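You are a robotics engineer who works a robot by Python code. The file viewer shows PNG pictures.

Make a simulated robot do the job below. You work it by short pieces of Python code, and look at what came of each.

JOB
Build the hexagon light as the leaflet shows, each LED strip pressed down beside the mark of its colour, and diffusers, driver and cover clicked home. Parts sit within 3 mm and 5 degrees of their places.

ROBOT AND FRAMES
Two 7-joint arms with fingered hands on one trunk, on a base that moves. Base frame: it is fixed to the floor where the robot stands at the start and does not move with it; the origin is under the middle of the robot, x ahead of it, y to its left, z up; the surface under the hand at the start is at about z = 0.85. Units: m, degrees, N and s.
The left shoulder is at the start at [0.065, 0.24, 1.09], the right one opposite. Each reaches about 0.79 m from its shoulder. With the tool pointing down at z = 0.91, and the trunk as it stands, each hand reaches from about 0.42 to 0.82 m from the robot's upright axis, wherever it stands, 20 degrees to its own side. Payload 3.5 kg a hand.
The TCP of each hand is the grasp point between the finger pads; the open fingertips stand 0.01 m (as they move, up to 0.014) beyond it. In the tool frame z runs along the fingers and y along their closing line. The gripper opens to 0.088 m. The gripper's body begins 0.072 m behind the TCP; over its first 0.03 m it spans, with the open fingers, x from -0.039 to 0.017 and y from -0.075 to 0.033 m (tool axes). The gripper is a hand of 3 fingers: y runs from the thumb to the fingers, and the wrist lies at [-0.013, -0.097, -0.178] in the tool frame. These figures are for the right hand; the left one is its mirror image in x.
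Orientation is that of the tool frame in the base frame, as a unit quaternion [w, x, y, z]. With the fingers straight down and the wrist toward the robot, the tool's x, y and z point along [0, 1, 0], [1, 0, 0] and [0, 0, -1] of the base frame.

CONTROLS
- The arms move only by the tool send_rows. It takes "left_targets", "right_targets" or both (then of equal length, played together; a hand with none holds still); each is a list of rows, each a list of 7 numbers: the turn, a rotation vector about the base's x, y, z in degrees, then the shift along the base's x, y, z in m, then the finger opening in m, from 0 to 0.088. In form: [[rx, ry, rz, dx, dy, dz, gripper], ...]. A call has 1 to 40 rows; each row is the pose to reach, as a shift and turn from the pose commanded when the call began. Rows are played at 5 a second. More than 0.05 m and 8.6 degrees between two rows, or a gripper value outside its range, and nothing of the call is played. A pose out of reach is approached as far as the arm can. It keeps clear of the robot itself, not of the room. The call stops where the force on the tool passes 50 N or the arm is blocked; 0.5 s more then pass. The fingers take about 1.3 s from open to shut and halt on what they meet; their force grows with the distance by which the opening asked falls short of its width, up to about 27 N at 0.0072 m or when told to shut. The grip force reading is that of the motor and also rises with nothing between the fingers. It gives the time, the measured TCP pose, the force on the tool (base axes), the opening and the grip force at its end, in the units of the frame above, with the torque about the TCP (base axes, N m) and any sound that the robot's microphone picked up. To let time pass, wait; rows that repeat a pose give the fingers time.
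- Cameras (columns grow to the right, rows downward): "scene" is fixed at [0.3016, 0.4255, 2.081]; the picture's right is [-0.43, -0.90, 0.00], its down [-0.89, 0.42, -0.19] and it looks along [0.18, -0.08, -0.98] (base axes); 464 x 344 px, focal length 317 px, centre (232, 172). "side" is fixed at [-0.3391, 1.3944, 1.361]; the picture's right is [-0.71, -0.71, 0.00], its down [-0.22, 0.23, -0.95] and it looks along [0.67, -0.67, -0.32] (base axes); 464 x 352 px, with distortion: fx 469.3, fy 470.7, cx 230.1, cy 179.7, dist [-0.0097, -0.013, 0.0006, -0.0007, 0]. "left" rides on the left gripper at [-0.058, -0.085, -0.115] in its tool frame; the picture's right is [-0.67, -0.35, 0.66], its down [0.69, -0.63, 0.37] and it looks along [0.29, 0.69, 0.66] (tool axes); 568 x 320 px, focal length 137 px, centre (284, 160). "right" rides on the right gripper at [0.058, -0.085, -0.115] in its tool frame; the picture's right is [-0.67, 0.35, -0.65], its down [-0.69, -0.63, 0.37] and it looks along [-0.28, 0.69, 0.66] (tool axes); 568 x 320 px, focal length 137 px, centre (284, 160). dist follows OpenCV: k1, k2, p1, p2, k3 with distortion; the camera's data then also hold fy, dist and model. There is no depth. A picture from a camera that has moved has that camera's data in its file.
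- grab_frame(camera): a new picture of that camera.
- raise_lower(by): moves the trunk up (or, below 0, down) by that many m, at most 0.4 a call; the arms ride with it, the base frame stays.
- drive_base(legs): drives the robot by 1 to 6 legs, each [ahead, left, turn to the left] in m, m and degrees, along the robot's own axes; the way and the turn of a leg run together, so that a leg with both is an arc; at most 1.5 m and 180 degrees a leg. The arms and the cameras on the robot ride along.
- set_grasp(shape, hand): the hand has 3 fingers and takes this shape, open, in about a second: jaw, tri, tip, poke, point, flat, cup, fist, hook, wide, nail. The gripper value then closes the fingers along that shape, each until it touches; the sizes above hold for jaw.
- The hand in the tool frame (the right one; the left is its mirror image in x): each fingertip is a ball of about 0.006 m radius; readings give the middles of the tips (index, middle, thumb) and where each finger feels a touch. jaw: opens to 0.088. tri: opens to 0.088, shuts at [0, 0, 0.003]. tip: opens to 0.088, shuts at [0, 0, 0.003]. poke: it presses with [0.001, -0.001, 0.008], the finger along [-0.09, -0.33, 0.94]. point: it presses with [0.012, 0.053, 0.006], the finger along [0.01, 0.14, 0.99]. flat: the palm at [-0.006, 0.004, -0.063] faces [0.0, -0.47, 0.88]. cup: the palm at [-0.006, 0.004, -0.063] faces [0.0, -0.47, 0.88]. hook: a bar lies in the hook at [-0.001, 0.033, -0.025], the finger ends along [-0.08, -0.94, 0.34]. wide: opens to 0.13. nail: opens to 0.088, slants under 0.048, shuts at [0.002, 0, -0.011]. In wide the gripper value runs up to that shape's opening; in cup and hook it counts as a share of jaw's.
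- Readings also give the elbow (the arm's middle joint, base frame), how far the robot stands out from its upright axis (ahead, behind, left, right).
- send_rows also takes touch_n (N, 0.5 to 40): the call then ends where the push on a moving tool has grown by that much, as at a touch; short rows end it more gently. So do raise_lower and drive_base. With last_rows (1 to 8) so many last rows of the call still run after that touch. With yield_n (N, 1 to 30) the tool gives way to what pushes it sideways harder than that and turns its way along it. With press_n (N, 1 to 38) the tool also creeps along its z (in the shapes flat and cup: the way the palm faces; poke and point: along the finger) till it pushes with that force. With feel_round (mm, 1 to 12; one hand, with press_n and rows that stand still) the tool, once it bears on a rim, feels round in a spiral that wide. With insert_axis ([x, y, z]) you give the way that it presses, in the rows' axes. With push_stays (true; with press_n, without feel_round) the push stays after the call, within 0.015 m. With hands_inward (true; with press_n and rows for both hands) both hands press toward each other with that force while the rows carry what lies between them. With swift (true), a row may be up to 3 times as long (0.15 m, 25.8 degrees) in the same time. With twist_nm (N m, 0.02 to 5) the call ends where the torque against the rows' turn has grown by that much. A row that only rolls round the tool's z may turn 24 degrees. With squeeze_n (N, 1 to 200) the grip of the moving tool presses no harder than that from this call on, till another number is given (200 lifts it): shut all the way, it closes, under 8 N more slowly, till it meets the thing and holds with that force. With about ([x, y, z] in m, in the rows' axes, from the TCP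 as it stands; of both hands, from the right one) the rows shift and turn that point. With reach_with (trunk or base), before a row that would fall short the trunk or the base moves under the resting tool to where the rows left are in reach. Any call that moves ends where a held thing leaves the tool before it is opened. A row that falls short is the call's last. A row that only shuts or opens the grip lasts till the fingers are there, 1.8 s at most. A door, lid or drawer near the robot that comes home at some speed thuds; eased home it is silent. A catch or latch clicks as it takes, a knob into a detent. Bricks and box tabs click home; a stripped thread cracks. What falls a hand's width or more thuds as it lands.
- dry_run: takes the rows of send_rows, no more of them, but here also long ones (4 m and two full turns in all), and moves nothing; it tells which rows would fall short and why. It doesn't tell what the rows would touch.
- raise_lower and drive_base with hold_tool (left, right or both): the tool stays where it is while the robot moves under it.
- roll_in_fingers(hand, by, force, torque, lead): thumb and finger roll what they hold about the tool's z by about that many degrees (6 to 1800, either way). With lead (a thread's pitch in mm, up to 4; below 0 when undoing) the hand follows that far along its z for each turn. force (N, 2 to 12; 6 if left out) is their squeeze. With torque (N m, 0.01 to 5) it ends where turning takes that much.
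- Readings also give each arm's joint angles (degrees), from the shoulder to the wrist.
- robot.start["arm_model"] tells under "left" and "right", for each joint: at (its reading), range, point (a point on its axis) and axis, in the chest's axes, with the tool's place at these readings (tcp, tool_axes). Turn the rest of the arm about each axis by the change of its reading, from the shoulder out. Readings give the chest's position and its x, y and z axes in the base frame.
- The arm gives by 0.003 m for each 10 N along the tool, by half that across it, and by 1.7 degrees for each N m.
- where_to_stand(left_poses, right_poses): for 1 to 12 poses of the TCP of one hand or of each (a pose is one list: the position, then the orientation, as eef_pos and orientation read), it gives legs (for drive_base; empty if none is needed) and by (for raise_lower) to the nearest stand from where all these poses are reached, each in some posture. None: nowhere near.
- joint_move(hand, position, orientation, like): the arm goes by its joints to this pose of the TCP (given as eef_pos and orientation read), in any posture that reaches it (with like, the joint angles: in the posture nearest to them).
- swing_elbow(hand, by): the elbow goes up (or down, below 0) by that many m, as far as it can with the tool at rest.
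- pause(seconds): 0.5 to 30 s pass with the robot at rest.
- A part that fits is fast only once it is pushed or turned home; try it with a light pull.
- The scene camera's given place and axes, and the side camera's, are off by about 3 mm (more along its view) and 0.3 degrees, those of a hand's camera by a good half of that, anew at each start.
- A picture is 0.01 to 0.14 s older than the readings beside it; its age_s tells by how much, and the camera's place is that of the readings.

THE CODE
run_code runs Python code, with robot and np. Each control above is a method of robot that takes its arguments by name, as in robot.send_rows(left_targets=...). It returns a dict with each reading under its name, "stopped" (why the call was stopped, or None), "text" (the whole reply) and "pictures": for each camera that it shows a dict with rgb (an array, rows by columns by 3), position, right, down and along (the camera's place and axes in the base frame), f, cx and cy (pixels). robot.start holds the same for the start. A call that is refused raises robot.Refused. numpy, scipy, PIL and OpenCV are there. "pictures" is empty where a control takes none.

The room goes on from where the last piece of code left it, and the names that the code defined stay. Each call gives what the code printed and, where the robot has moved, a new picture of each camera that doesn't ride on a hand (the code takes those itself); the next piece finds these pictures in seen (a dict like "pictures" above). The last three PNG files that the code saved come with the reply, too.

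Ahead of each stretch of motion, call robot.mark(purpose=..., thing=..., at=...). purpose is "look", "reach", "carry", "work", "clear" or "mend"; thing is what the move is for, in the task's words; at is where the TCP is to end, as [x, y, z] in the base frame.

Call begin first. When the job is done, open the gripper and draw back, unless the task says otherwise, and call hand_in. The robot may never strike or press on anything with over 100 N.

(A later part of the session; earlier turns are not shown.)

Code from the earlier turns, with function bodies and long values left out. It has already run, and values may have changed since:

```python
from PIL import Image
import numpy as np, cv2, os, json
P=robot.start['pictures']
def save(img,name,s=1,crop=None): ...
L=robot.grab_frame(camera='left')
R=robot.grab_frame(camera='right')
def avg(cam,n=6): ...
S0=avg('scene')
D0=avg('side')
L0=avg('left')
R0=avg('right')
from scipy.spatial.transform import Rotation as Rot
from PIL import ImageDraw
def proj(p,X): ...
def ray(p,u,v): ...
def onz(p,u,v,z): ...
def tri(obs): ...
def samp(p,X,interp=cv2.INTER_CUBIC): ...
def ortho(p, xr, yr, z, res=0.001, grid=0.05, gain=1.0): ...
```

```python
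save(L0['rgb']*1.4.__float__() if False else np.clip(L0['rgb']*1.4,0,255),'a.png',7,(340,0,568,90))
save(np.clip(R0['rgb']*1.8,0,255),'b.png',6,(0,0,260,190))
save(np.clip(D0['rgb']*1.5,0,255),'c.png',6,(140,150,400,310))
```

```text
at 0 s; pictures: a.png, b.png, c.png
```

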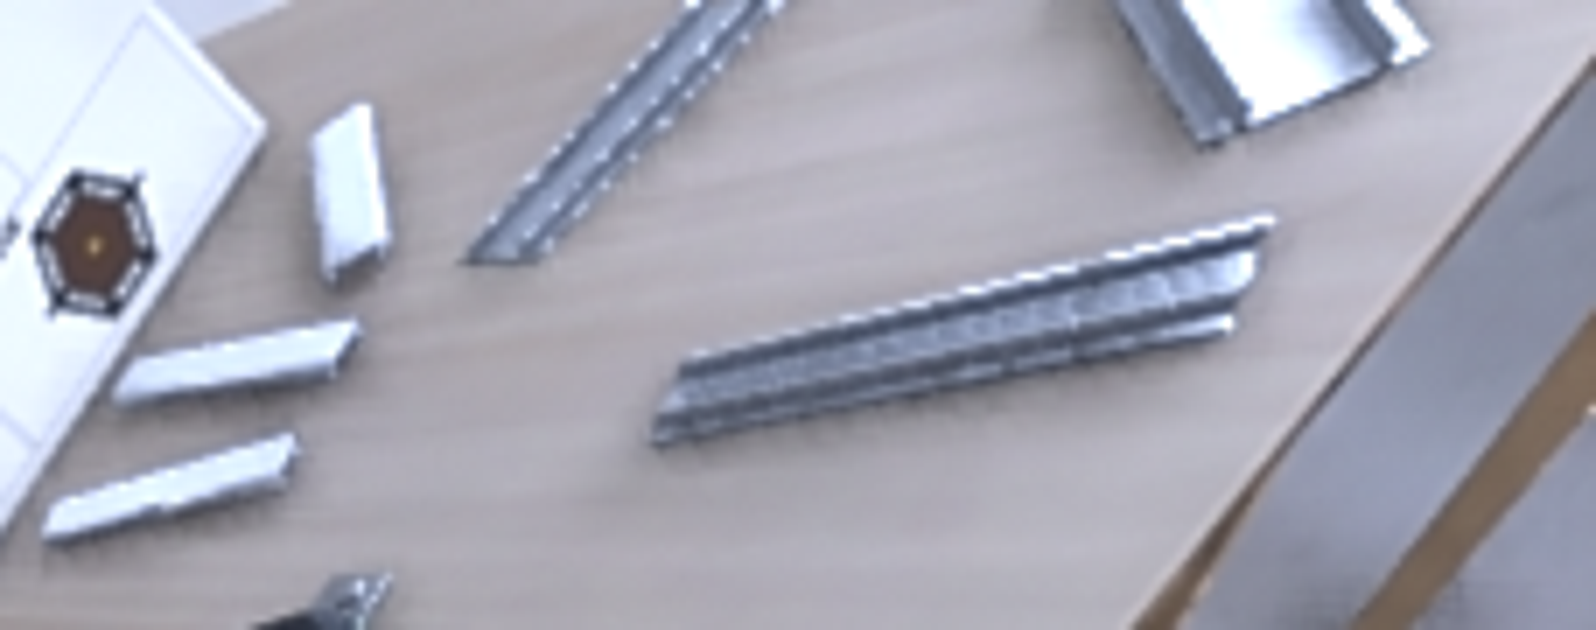

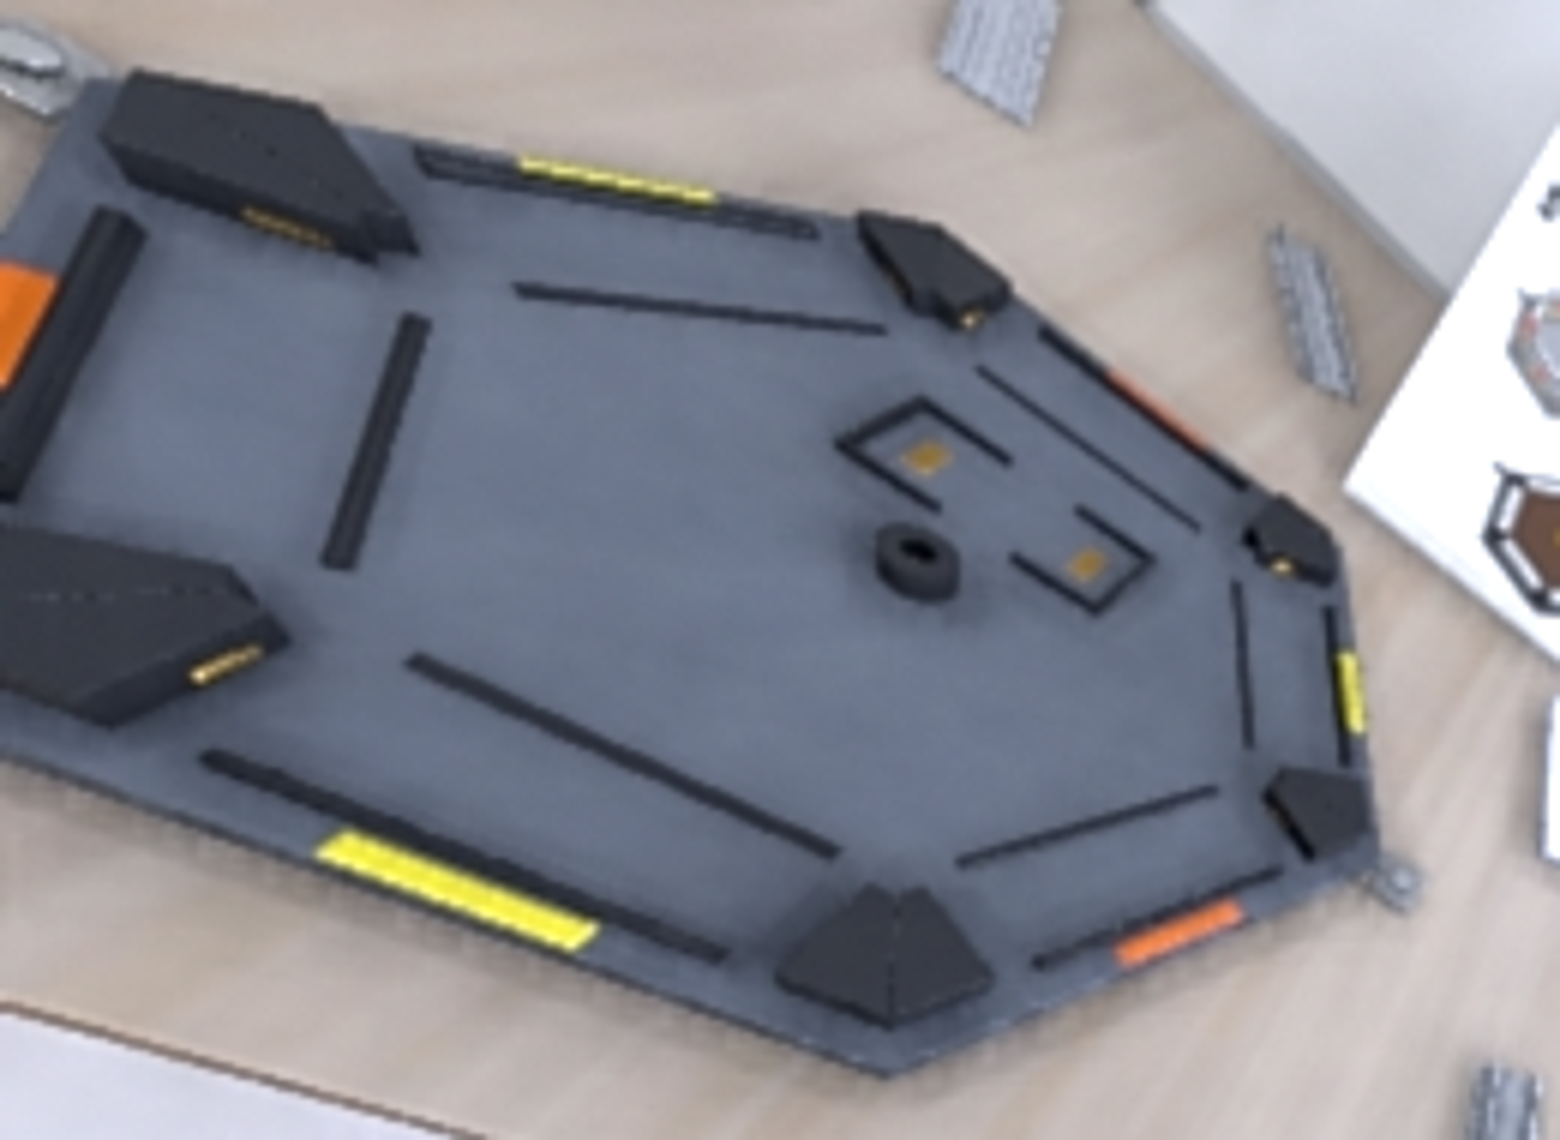

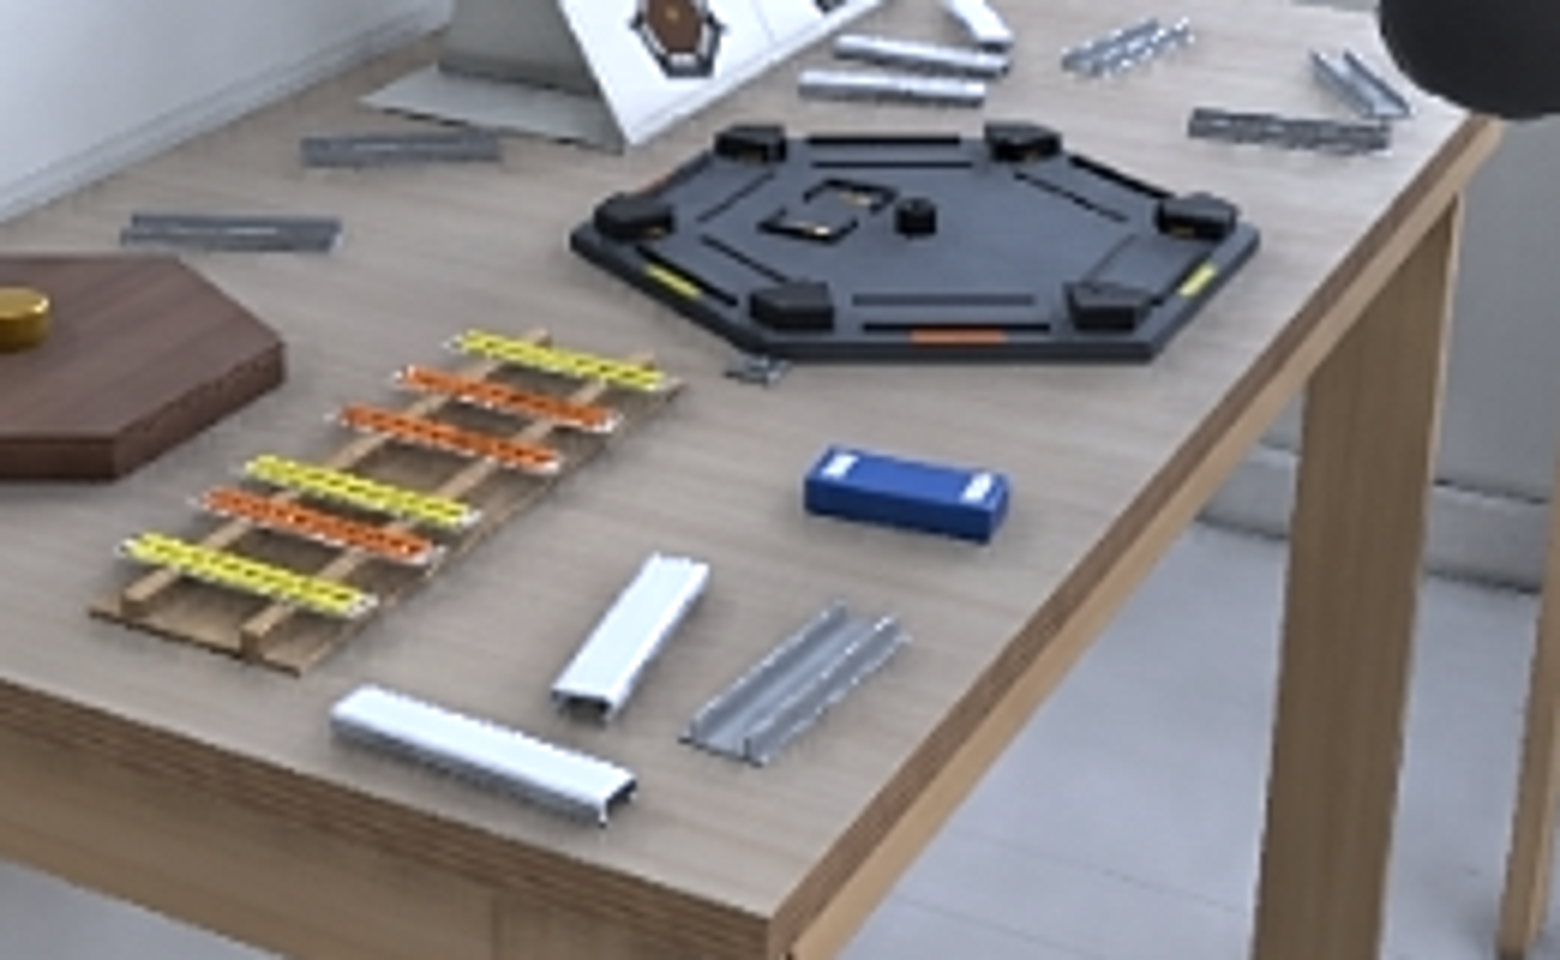

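```python
import time
print(os.cpu_count())
import scipy; print(scipy.__version__, cv2.__version__)
from scipy import ndimage as ndi
from scipy.optimize import least_squares, minimize
marks0={'Yn':(0.359,0.226),'Or':(0.467,0.118),'Yr':(0.616,0.157),'Of':(0.656,0.304),'Yl':(0.547,0.414),'Ol':(0.40,0.376)}
def cent(p,X,rad):
    uv=proj(p,np.array(X)); im=p['rgb']; H,W=im.shape[:2]
    s=im[...,0]-im[...,2]
    vv,uu=np.mgrid[0:H,0:W]+0.5
    # region: within rad (m) of X on plane
    d=p['along']+((uu-p['cx'])/p['f'])[...,None]*p['right']+((vv-p['cy'])/p['f'])[...,None]*p['down']
    Pw=p['position']+d*((X[2]-p['position'][2])/d[...,2])[...,None]
    m=np.linalg.norm(Pw-X,axis=-1)<rad
    if m.sum()==0: return None
    w=np.clip(s-22,0,None)*m
    if w.sum()<50: return None
    depth=(Pw-p['position'])@p['along']
    w=w*np.where(m,depth,0)**3
    c=(Pw*w[...,None])[m].sum(0)/w.sum()
    return proj(p,c)
for k,(x,y) in marks0.items():
    obs=[]
    for n,p in (('S',S0),('D',D0),('L',L0),('R',R0)):
        c=cent(p,np.array([x,y,0.86]),0.033)
        if c is not None:
            print('   ',k,n,np.round(onz(p,*c,0.86),4)); obs.append((p,*c))
    print(k,tri(obs))
```

```text
2
1.16.1 4.12.0
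    Yn S [0.3585 0.2262 0.86  ]
    Yn L [0.3597 0.2279 0.86  ]
    Yn R [0.3632 0.2315 0.86  ]
Yn (array([0.35964899, 0.22826582, 0.8654551 ]), [array([-0.44, -0.2 ]), array([-0.23, -0.75]), array([-2.27,  1.39])])
    Or S [0.4656 0.1201 0.86  ]
    Or L [0.4678 0.119  0.86  ]
    Or R [0.4722 0.1224 0.86  ]
Or (array([0.46602678, 0.1216208 , 0.86641236]), [array([-0.12, -0.32]), array([-0.42, -0.53]), array([-1.21,  0.82])])
    Yr S [0.6129 0.1589 0.86  ]
    Yr L [0.6131 0.1546 0.86  ]
    Yr R [0.6217 0.1622 0.86  ]
Yr (array([0.61023017, 0.1590935 , 0.86803318]), [array([ 0.42, -0.04]), array([-1.22, -0.22]), array([-0.67,  0.83])])
    Of S [0.6533 0.3048 0.86  ]
    Of R [0.6645 0.3117 0.86  ]
Of (array([0.65158814, 0.30471403, 0.87072427]), [array([ 0.12, -0.45]), array([-0.74, -0.13])])
    Yl S [0.5459 0.4143 0.86  ]
    Yl D [0.5508 0.406  0.86  ]
    Yl L [0.5488 0.4157 0.86  ]
    Yl R [0.5535 0.4229 0.86  ]
Yl (array([0.54531494, 0.41436651, 0.86562497]), [array([-0.05, -0.14]), array([-0.52, -0.59]), array([-0.1 , -0.18]), array([-1.23,  1.21])])
    Ol D [0.4065 0.3653 0.86  ]
    Ol L [0.4    0.3764 0.86  ]
    Ol R [0.4105 0.3866 0.86  ]
Ol (array([0.40176047, 0.37626085, 0.86633623]), [array([-0.91, -0.61]), array([-1.2 , -1.06]), array([-5.05,  3.35])])
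at 0 s; pictures: none, as the robot has not moved
```

```python
def ortho2(p,c,ang,hu,hv,z,res=0.0004,grid=0.01,gain=1.0,gamma=1.0,lab=2,polys=None):
    # local frame: u (picture up) = direction ang (deg) in base frame, v (picture left) = ang+90
    a=np.radians(ang); eu=np.array([np.cos(a),np.sin(a),0]); ev=np.array([-np.sin(a),np.cos(a),0])
    us=np.arange(hu,-hu,-res)-res/2; vs=np.arange(hv,-hv,-res)-res/2
    U,V=np.meshgrid(us,vs,indexing='ij')
    X=np.array([c[0],c[1],z])+U[...,None]*eu+V[...,None]*ev
    im=255*np.clip(samp(p,X)*gain/255,0,1)**gamma
    im=Image.fromarray(im.astype(np.uint8)); d=ImageDraw.Draw(im,'RGBA')
    if grid:
        for i in range(-int(hu/grid),int(hu/grid)+1):
            r=(hu-i*grid)/res; d.line([(0,r),(im.width,r)],fill=(0,255,255,110 if i==0 else 35))
            if i%lab==0: d.text((2,r-5),'%d'%round(i*grid*1000),fill=(255,255,0))
        for i in range(-int(hv/grid),int(hv/grid)+1):
            r=(hv-i*grid)/res; d.line([(r,0),(r,im.height)],fill=(0,255,255,110 if i==0 else 35))
            if i%lab==0: d.text((r-5,2),'%d'%round(i*grid*1000),fill=(255,255,0))
    if polys:
        for pl,col in polys:
            pl=np.asarray(pl,float); cp=p['position']
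            q=cp+(pl-cp)*((z-cp[2])/(pl[:,2]-cp[2]))[:,None]-np.array([c[0],c[1],z])
            d.line([((hv-t@ev)/res,(hu-t@eu)/res) for t in q],fill=col)
    return im
HC=np.array([0.5056,0.2670]); HA=14.7
ortho2(L0,HC,HA,0.18,0.21,0.863,0.0003,gain=2).save('a.png')
ortho2(R0,HC,HA,0.18,0.21,0.863,0.0003,gain=2).save('b.png')
ortho2(S0,HC,HA,0.18,0.21,0.863,0.0003,gain=2).save('c.png')
```

```text
at 0 s; pictures: a.png, b.png, c.png
```

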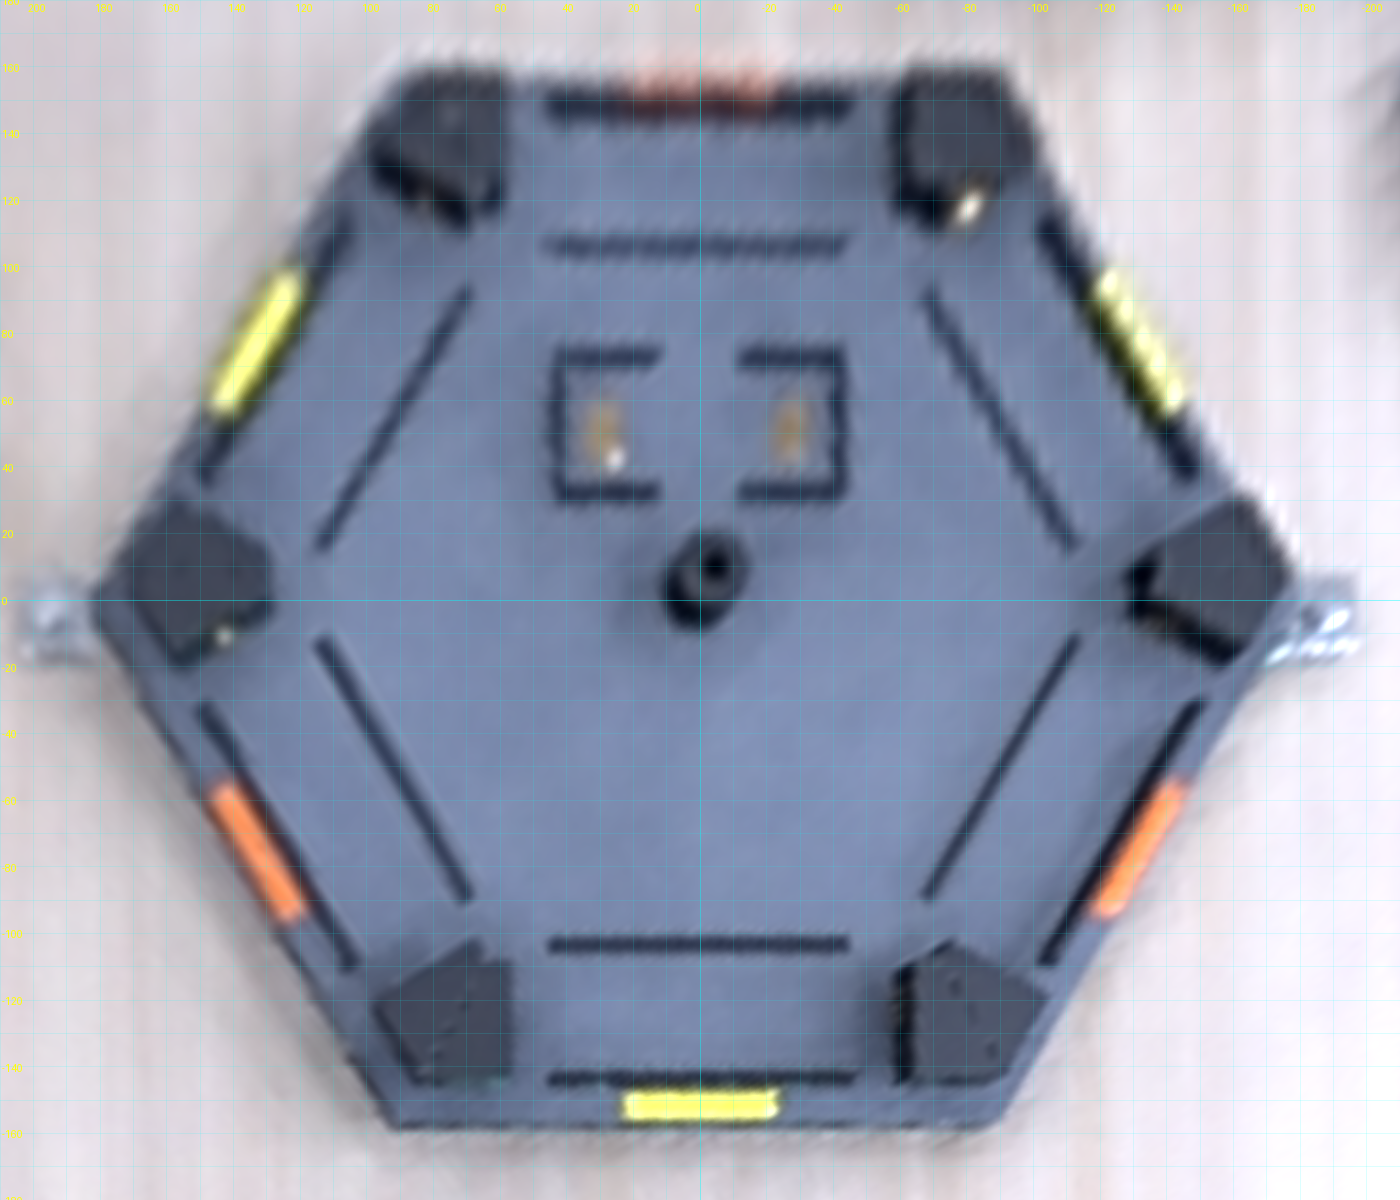

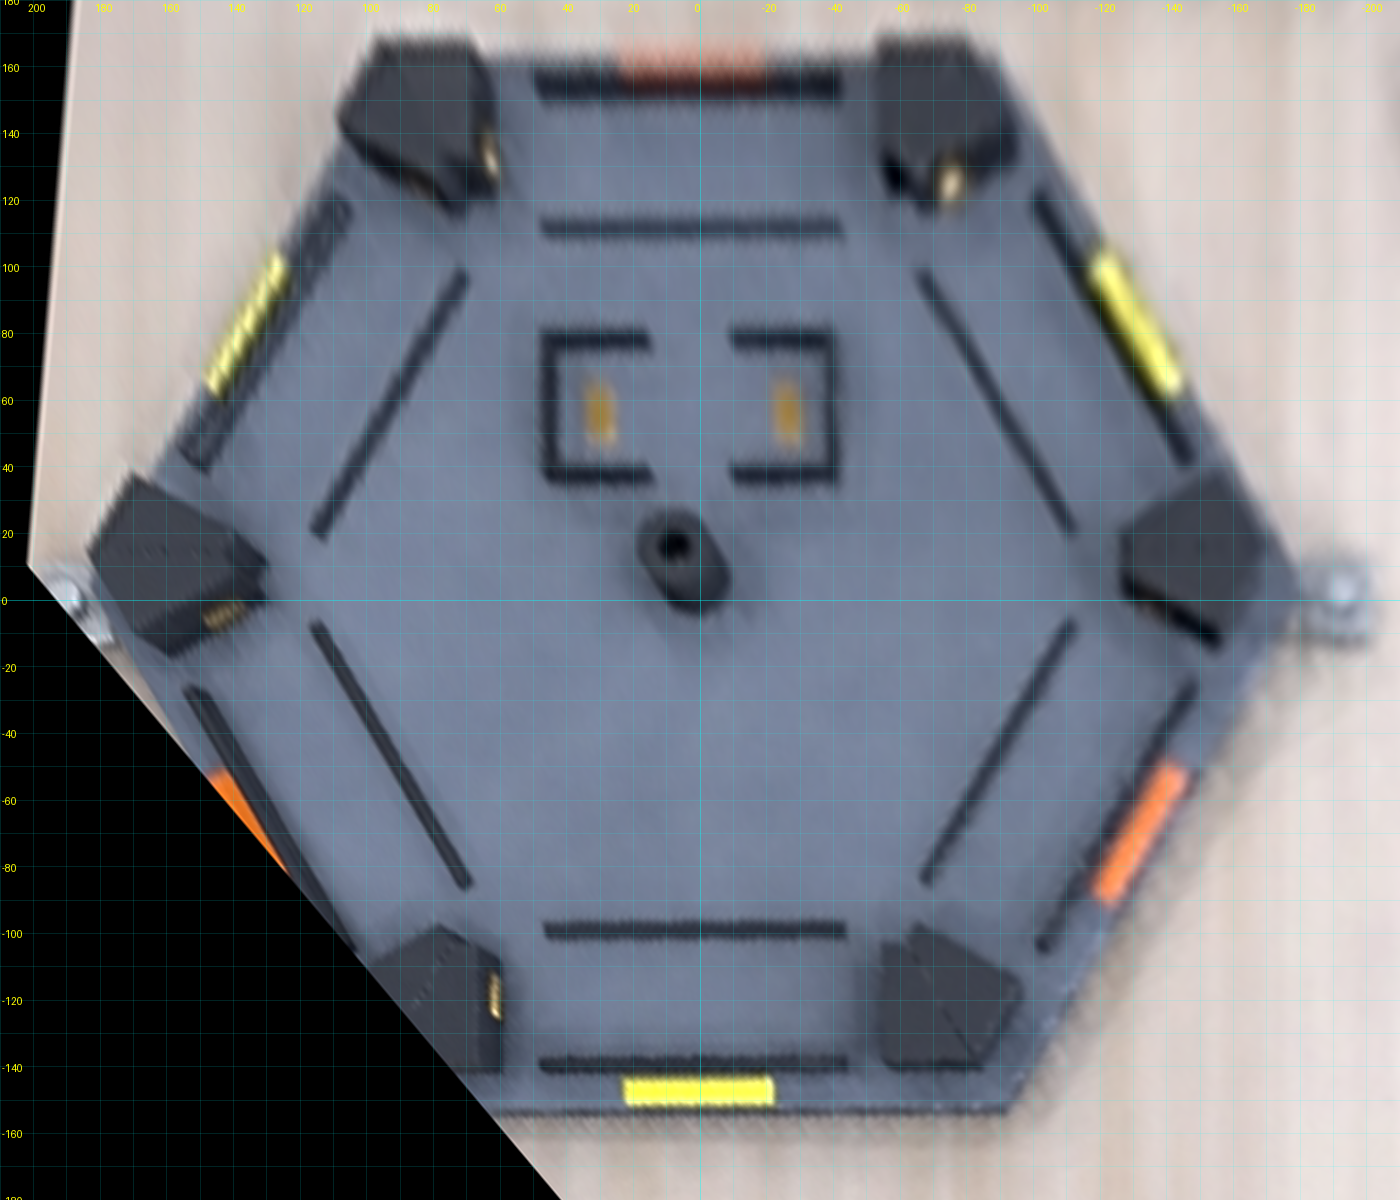

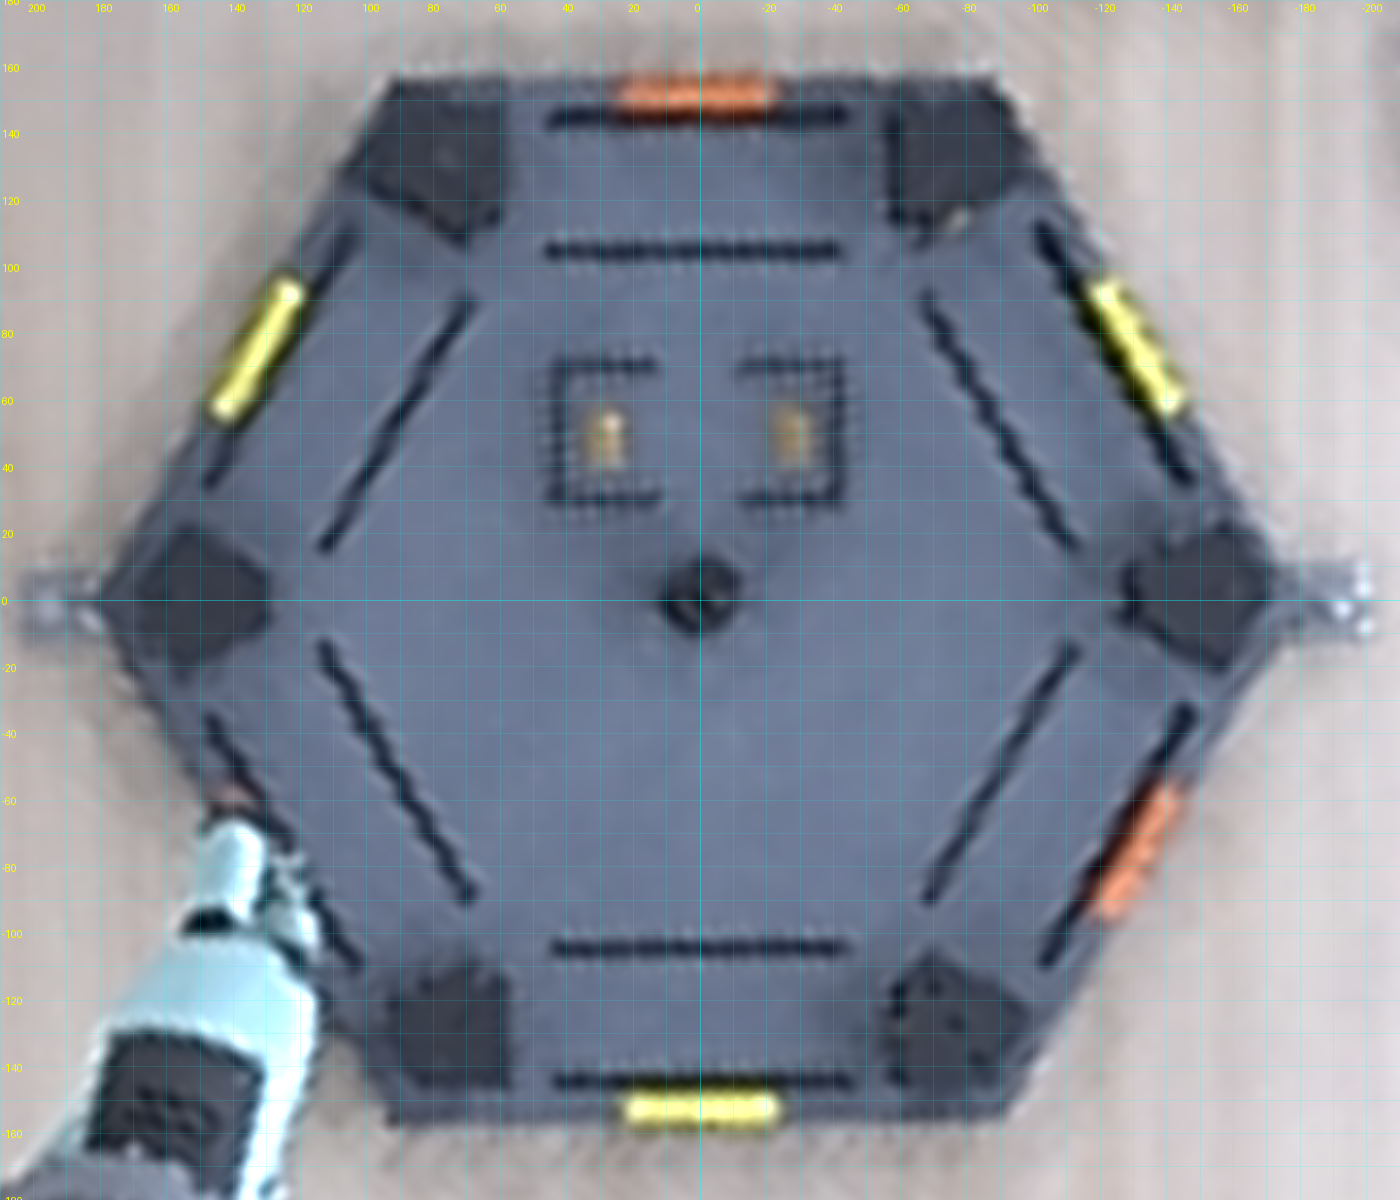

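```python
ortho2(S0,HC+0.40*np.array([-np.sin(np.radians(HA)),np.cos(np.radians(HA))])+0.10*np.array([np.cos(np.radians(HA)),np.sin(np.radians(HA))]),HA,0.32,0.27,0.858,0.0005,grid=0.02,gain=1.5).save('a.png')
ortho2(S0,HC-0.33*np.array([-np.sin(np.radians(HA)),np.cos(np.radians(HA))]),HA,0.22,0.2,0.858,0.0004,grid=0.02,gain=1.5).save('b.png')
for uv in [(822/3,700/3),(850/3,655/3),(985/3,620/3)]:
    print([np.round(onz(S0,*uv,z),3) for z in (0.1,0.2,0.3)])
def qyaw(psi):
    R=Rot.from_euler('z',psi,degrees=True)*Rot.from_matrix(np.array([[0,1,0],[1,0,0],[0,0,-1]],float).T)
    q=R.as_quat(); return [q[3],q[0],q[1],q[2]]
print(qyaw(0))
def H(u,v,z=None):
    a=np.radians(HA); p=HC+u*np.array([np.cos(a),np.sin(a)])+v*np.array([-np.sin(a),np.cos(a)])
    return p if z is None else np.array([p[0],p[1],z])
slot_ang=[0,60,120,180,240,300]
poses=[list(H(0.1245*np.cos(np.radians(a)),0.1245*np.sin(np.radians(a)),0.875))+qyaw(HA+((a+90)%180-90)) for a in slot_ang]
for kw in (dict(left_poses=poses),dict(right_poses=poses),dict(left_poses=poses,right_poses=poses)):
    print(robot.where_to_stand(**kw)['text'])
```

```text
[array([0.201, 0.188, 0.1  ]), array([0.206, 0.2  , 0.2  ]), array([0.211, 0.212, 0.3  ])]
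[array([0.257, 0.095, 0.1  ]), array([0.259, 0.112, 0.2  ]), array([0.262, 0.128, 0.3  ])]
[array([ 0.201, -0.191,  0.1  ]), array([ 0.206, -0.16 ,  0.2  ]), array([ 0.211, -0.129,  0.3  ])]
[np.float64(0.0), np.float64(0.7071067811865476), np.float64(0.7071067811865476), np.float64(0.0)]
legs: []
by: 0.0
legs: [[0.075, 0.225, 0.0]]
by: 0.0
legs: [[0.15, 0.075, 0.0], [0.0, 0.0, 30.0]]
by: 0.1
at 0 s; pictures: scene, side, a.png, b.png
```

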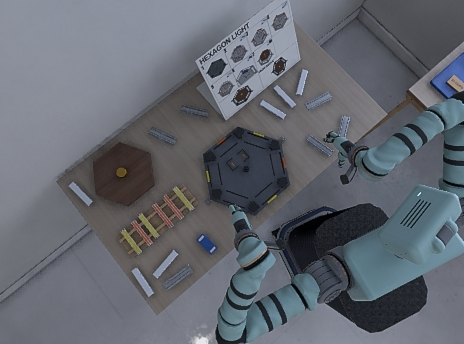

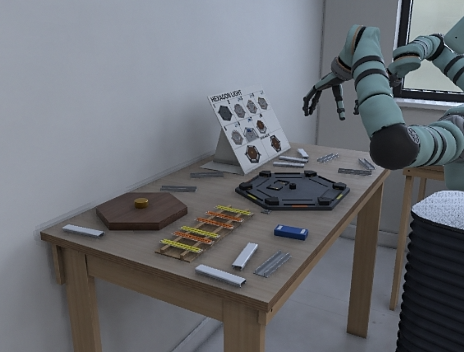

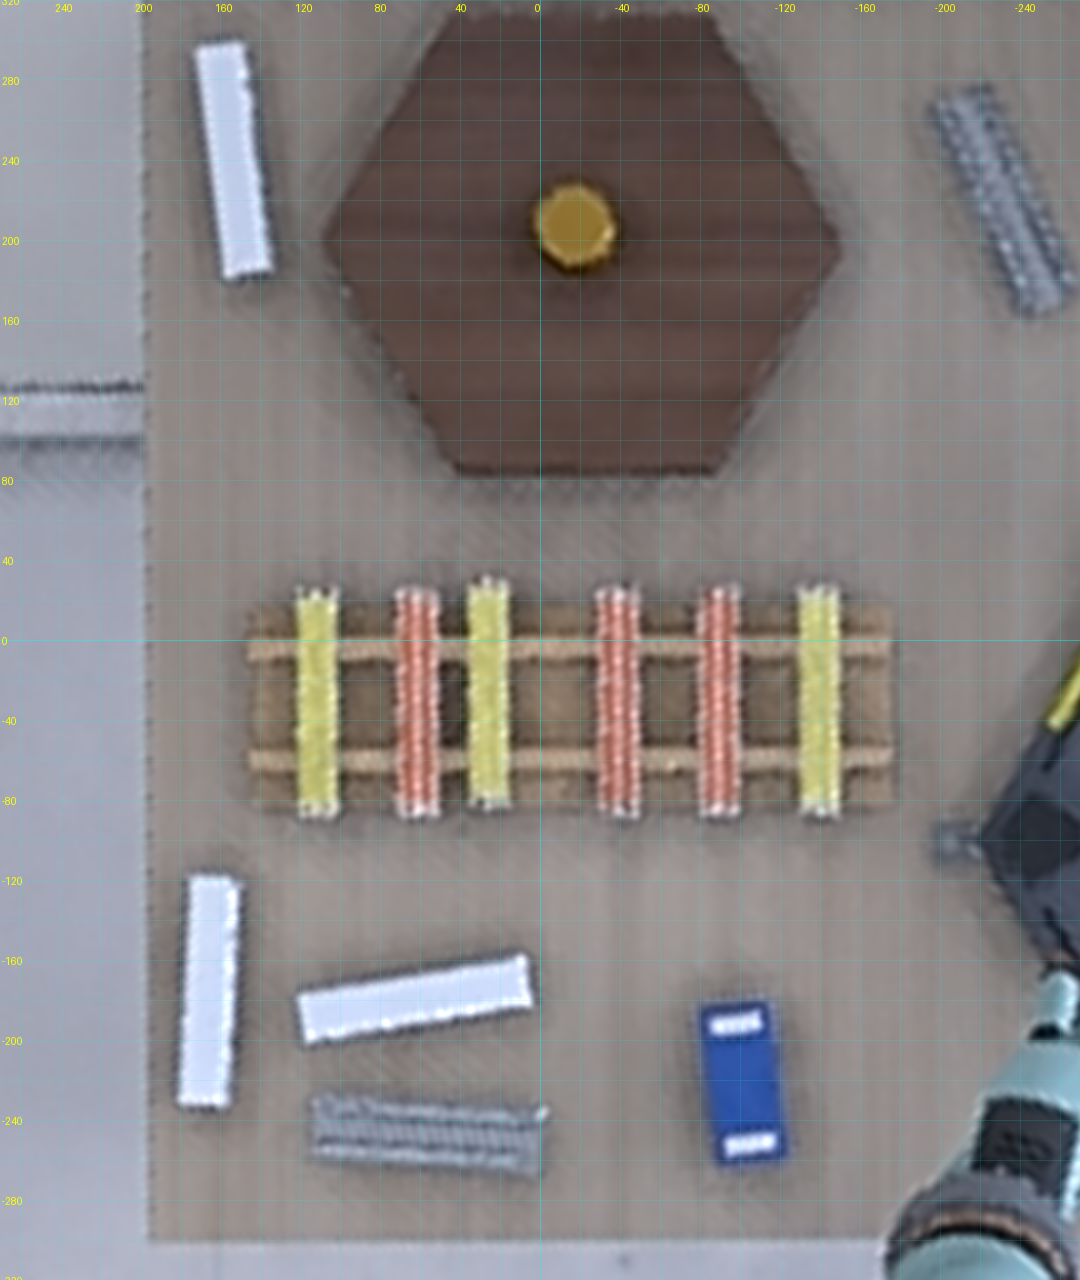

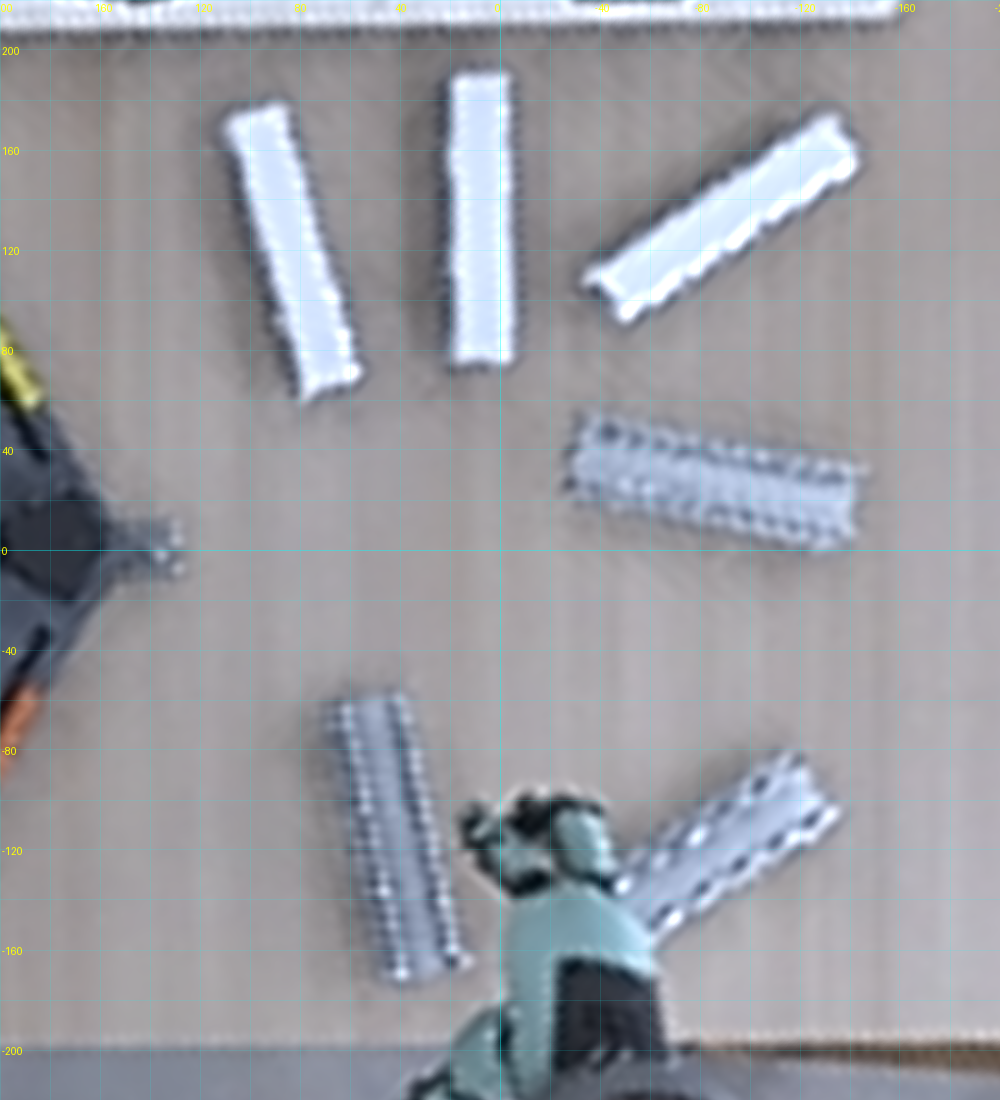

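```python
parts={'C1':(-0.114,-0.2885,11.5),'C2':(-0.129,-0.412,-52),'C3':(0.0276,-0.417,79.6),'C4':(0.323,0.002,34),'C5':(0.320,0.168,22.8),'C6':(-0.148,0.457,86.5),
'D1':(0.120,-0.248,15.4),'D2':(0.133,-0.323,0.4),'D3':(0.133,-0.420,-56.3),'D4':(-0.080,0.4625,-80.2),'D5':(-0.076,0.5655,-3),'D6':(0.340,0.553,7.2),
'Y1':(0.067,0.260,0),'O1':(0.067,0.310,0),'O2':(0.067,0.3595,0),'Y2':(0.069,0.424,0),'O3':(0.067,0.4585,0),'Y3':(0.067,0.508,0),'DR':(-0.1215,0.2985,6),'CV':(0.292,0.3765,90)}
for k in ['C4','C5','C6','D5','D6','CV','Y3']:
    u,v,a=parts[k]
    for psi in ([a-90,a+90] if k!='CV' else [0,-30]):
        r=robot.where_to_stand(left_poses=[list(H(u,v,0.86 if k!='CV' else 0.89))+qyaw(HA+psi)])
        print(k,psi,r['text'].replace('\n',' '))
AM=robot.start['arm_model']
def fk_chest(side,q):
    m=AM[side]; R=np.eye(3); t=np.zeros(3); pts=[];axs=[]
    for i in range(7):
        p=np.array(m['point'][i]); a=np.array(m['axis'][i]); a=a/np.linalg.norm(a)
        pts.append(R@p+t); axs.append(R@a)
        Ri=Rot.from_rotvec(a*np.radians(q[i]-m['at'][i])).as_matrix()
        t=R@(p-Ri@p)+t; R=R@Ri
    return R@np.array(m['tcp'])+t, R@np.array(m['tool_axes']).T, np.array(pts), np.array(axs)
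print(fk_chest('left',AM['left']['at'])[:2])
for q in ([0,0,0,2,0,0,0],[90,0,0,2,0,0,0]):
    print(np.round(fk_chest('left',q)[2],3),fk_chest('left',q)[0])
```

```text
C4 -56 legs: [[0.225, 0.15, 0.0]] by: 0.0
C4 124 legs: [[0.225, 0.075, 0.0], [0.0, 0.0, -30.0]] by: 0.0
C5 -67.2 legs: [[0.225, 0.225, 0.0]] by: 0.0
C5 112.8 legs: [[0.225, 0.15, 0.0], [0.0, 0.0, -15.0]] by: 0.0
C6 -3.5 legs: [] by: 0.0
C6 176.5 legs: [[0.0, 0.075, 0.0]] by: 0.0
D5 -93 legs: [[0.075, 0.225, 0.0]] by: 0.0
D5 87 legs: [[0.0, 0.075, 0.0]] by: 0.0
D6 -82.8 legs: [[0.3, 1.05, 0.0]] by: 0.0
D6 97.2 legs: [[0.15, 0.375, 0.0], [0.0, 0.0, -30.0]] by: 0.0
CV 0 legs: [[0.15, 0.225, 0.0]] by: 0.0
CV -30 legs: [[0.225, 0.15, 0.0]] by: 0.0
Y3 -90 legs: [[0.15, 0.225, 0.0]] by: 0.0
Y3 90 legs: [[0.075, 0.075, 0.0]] by: -0.1
(array([0.2745, 0.3832, 0.1045]), array([[ 7.000e-04,  9.778e-01,  2.095e-01],
       [ 1.000e+00, -1.300e-03,  2.600e-03],
       [ 2.800e-03,  2.095e-01, -9.778e-01]]))
[[ 0.037  0.171  0.001]
 [ 0.037  0.239  0.001]
 [ 0.037  0.239 -0.089]
 [ 0.066  0.239 -0.3  ]
 [ 0.041  0.239 -0.392]
 [ 0.048  0.24  -0.587]
 [ 0.05   0.24  -0.642]] [ 0.02609778  0.22728984 -0.78797297]
[[ 0.037  0.171  0.001]
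 [ 0.057  0.233  0.02 ]
 [ 0.143  0.207  0.012]
 [ 0.344  0.139  0.022]
 [ 0.433  0.121 -0.011]
 [ 0.618  0.064 -0.021]
 [ 0.671  0.048 -0.023]] [ 0.80708877  0.00276449 -0.06295326]
at 0 s; pictures: scene, side
```

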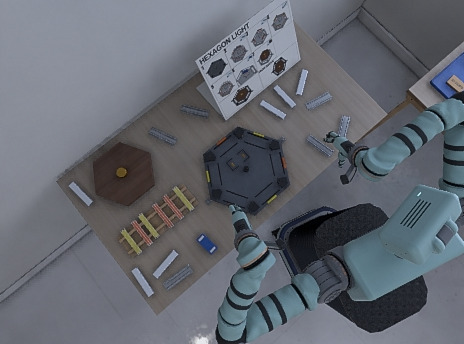

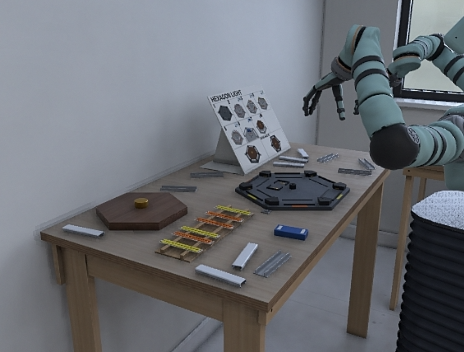

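```python
def overlay(p,lines,s=3,gain=1.0,crop=None,gamma=1.0):
    im=Image.fromarray((255*np.clip(p['rgb']*gain/255,0,1)**gamma).astype(np.uint8))
    x0=y0=0
    if crop: im=im.crop(crop); x0,y0=crop[:2]
    im=im.resize((int(im.width*s),int(im.height*s)),Image.BICUBIC); d=ImageDraw.Draw(im)
    for pl,col in lines:
        uv=(proj(p,np.array(pl,float))-[x0,y0])*s
        if np.isnan(uv).any(): continue
        if len(uv)==1: d.ellipse([uv[0,0]-2,uv[0,1]-2,uv[0,0]+2,uv[0,1]+2],outline=col)
        else: d.line([tuple(t) for t in uv],fill=col)
    return im
def circ(c,r,n=48): return [[c[0]+r*np.cos(t),c[1]+r*np.sin(t),c[2]] for t in np.linspace(0,2*np.pi,n)]
ln=[]
for z,col in ((0.75,'red'),(0.85,'yellow')):
    ln+= [([[-0.2,0,z],[0.2,0,z]],col),([[0,-0.15,z],[0,0.15,z]],col),(circ([0,0,z],0.1),col),(circ([0,0,z],0.2),col)]
overlay(S0,ln,5,1.8,(230,150,464,344)).save('a.png')
overlay(D0,ln,4,1.8,(250,100,464,352)).save('b.png')
```

```text
at 0 s; pictures: a.png, b.png
```

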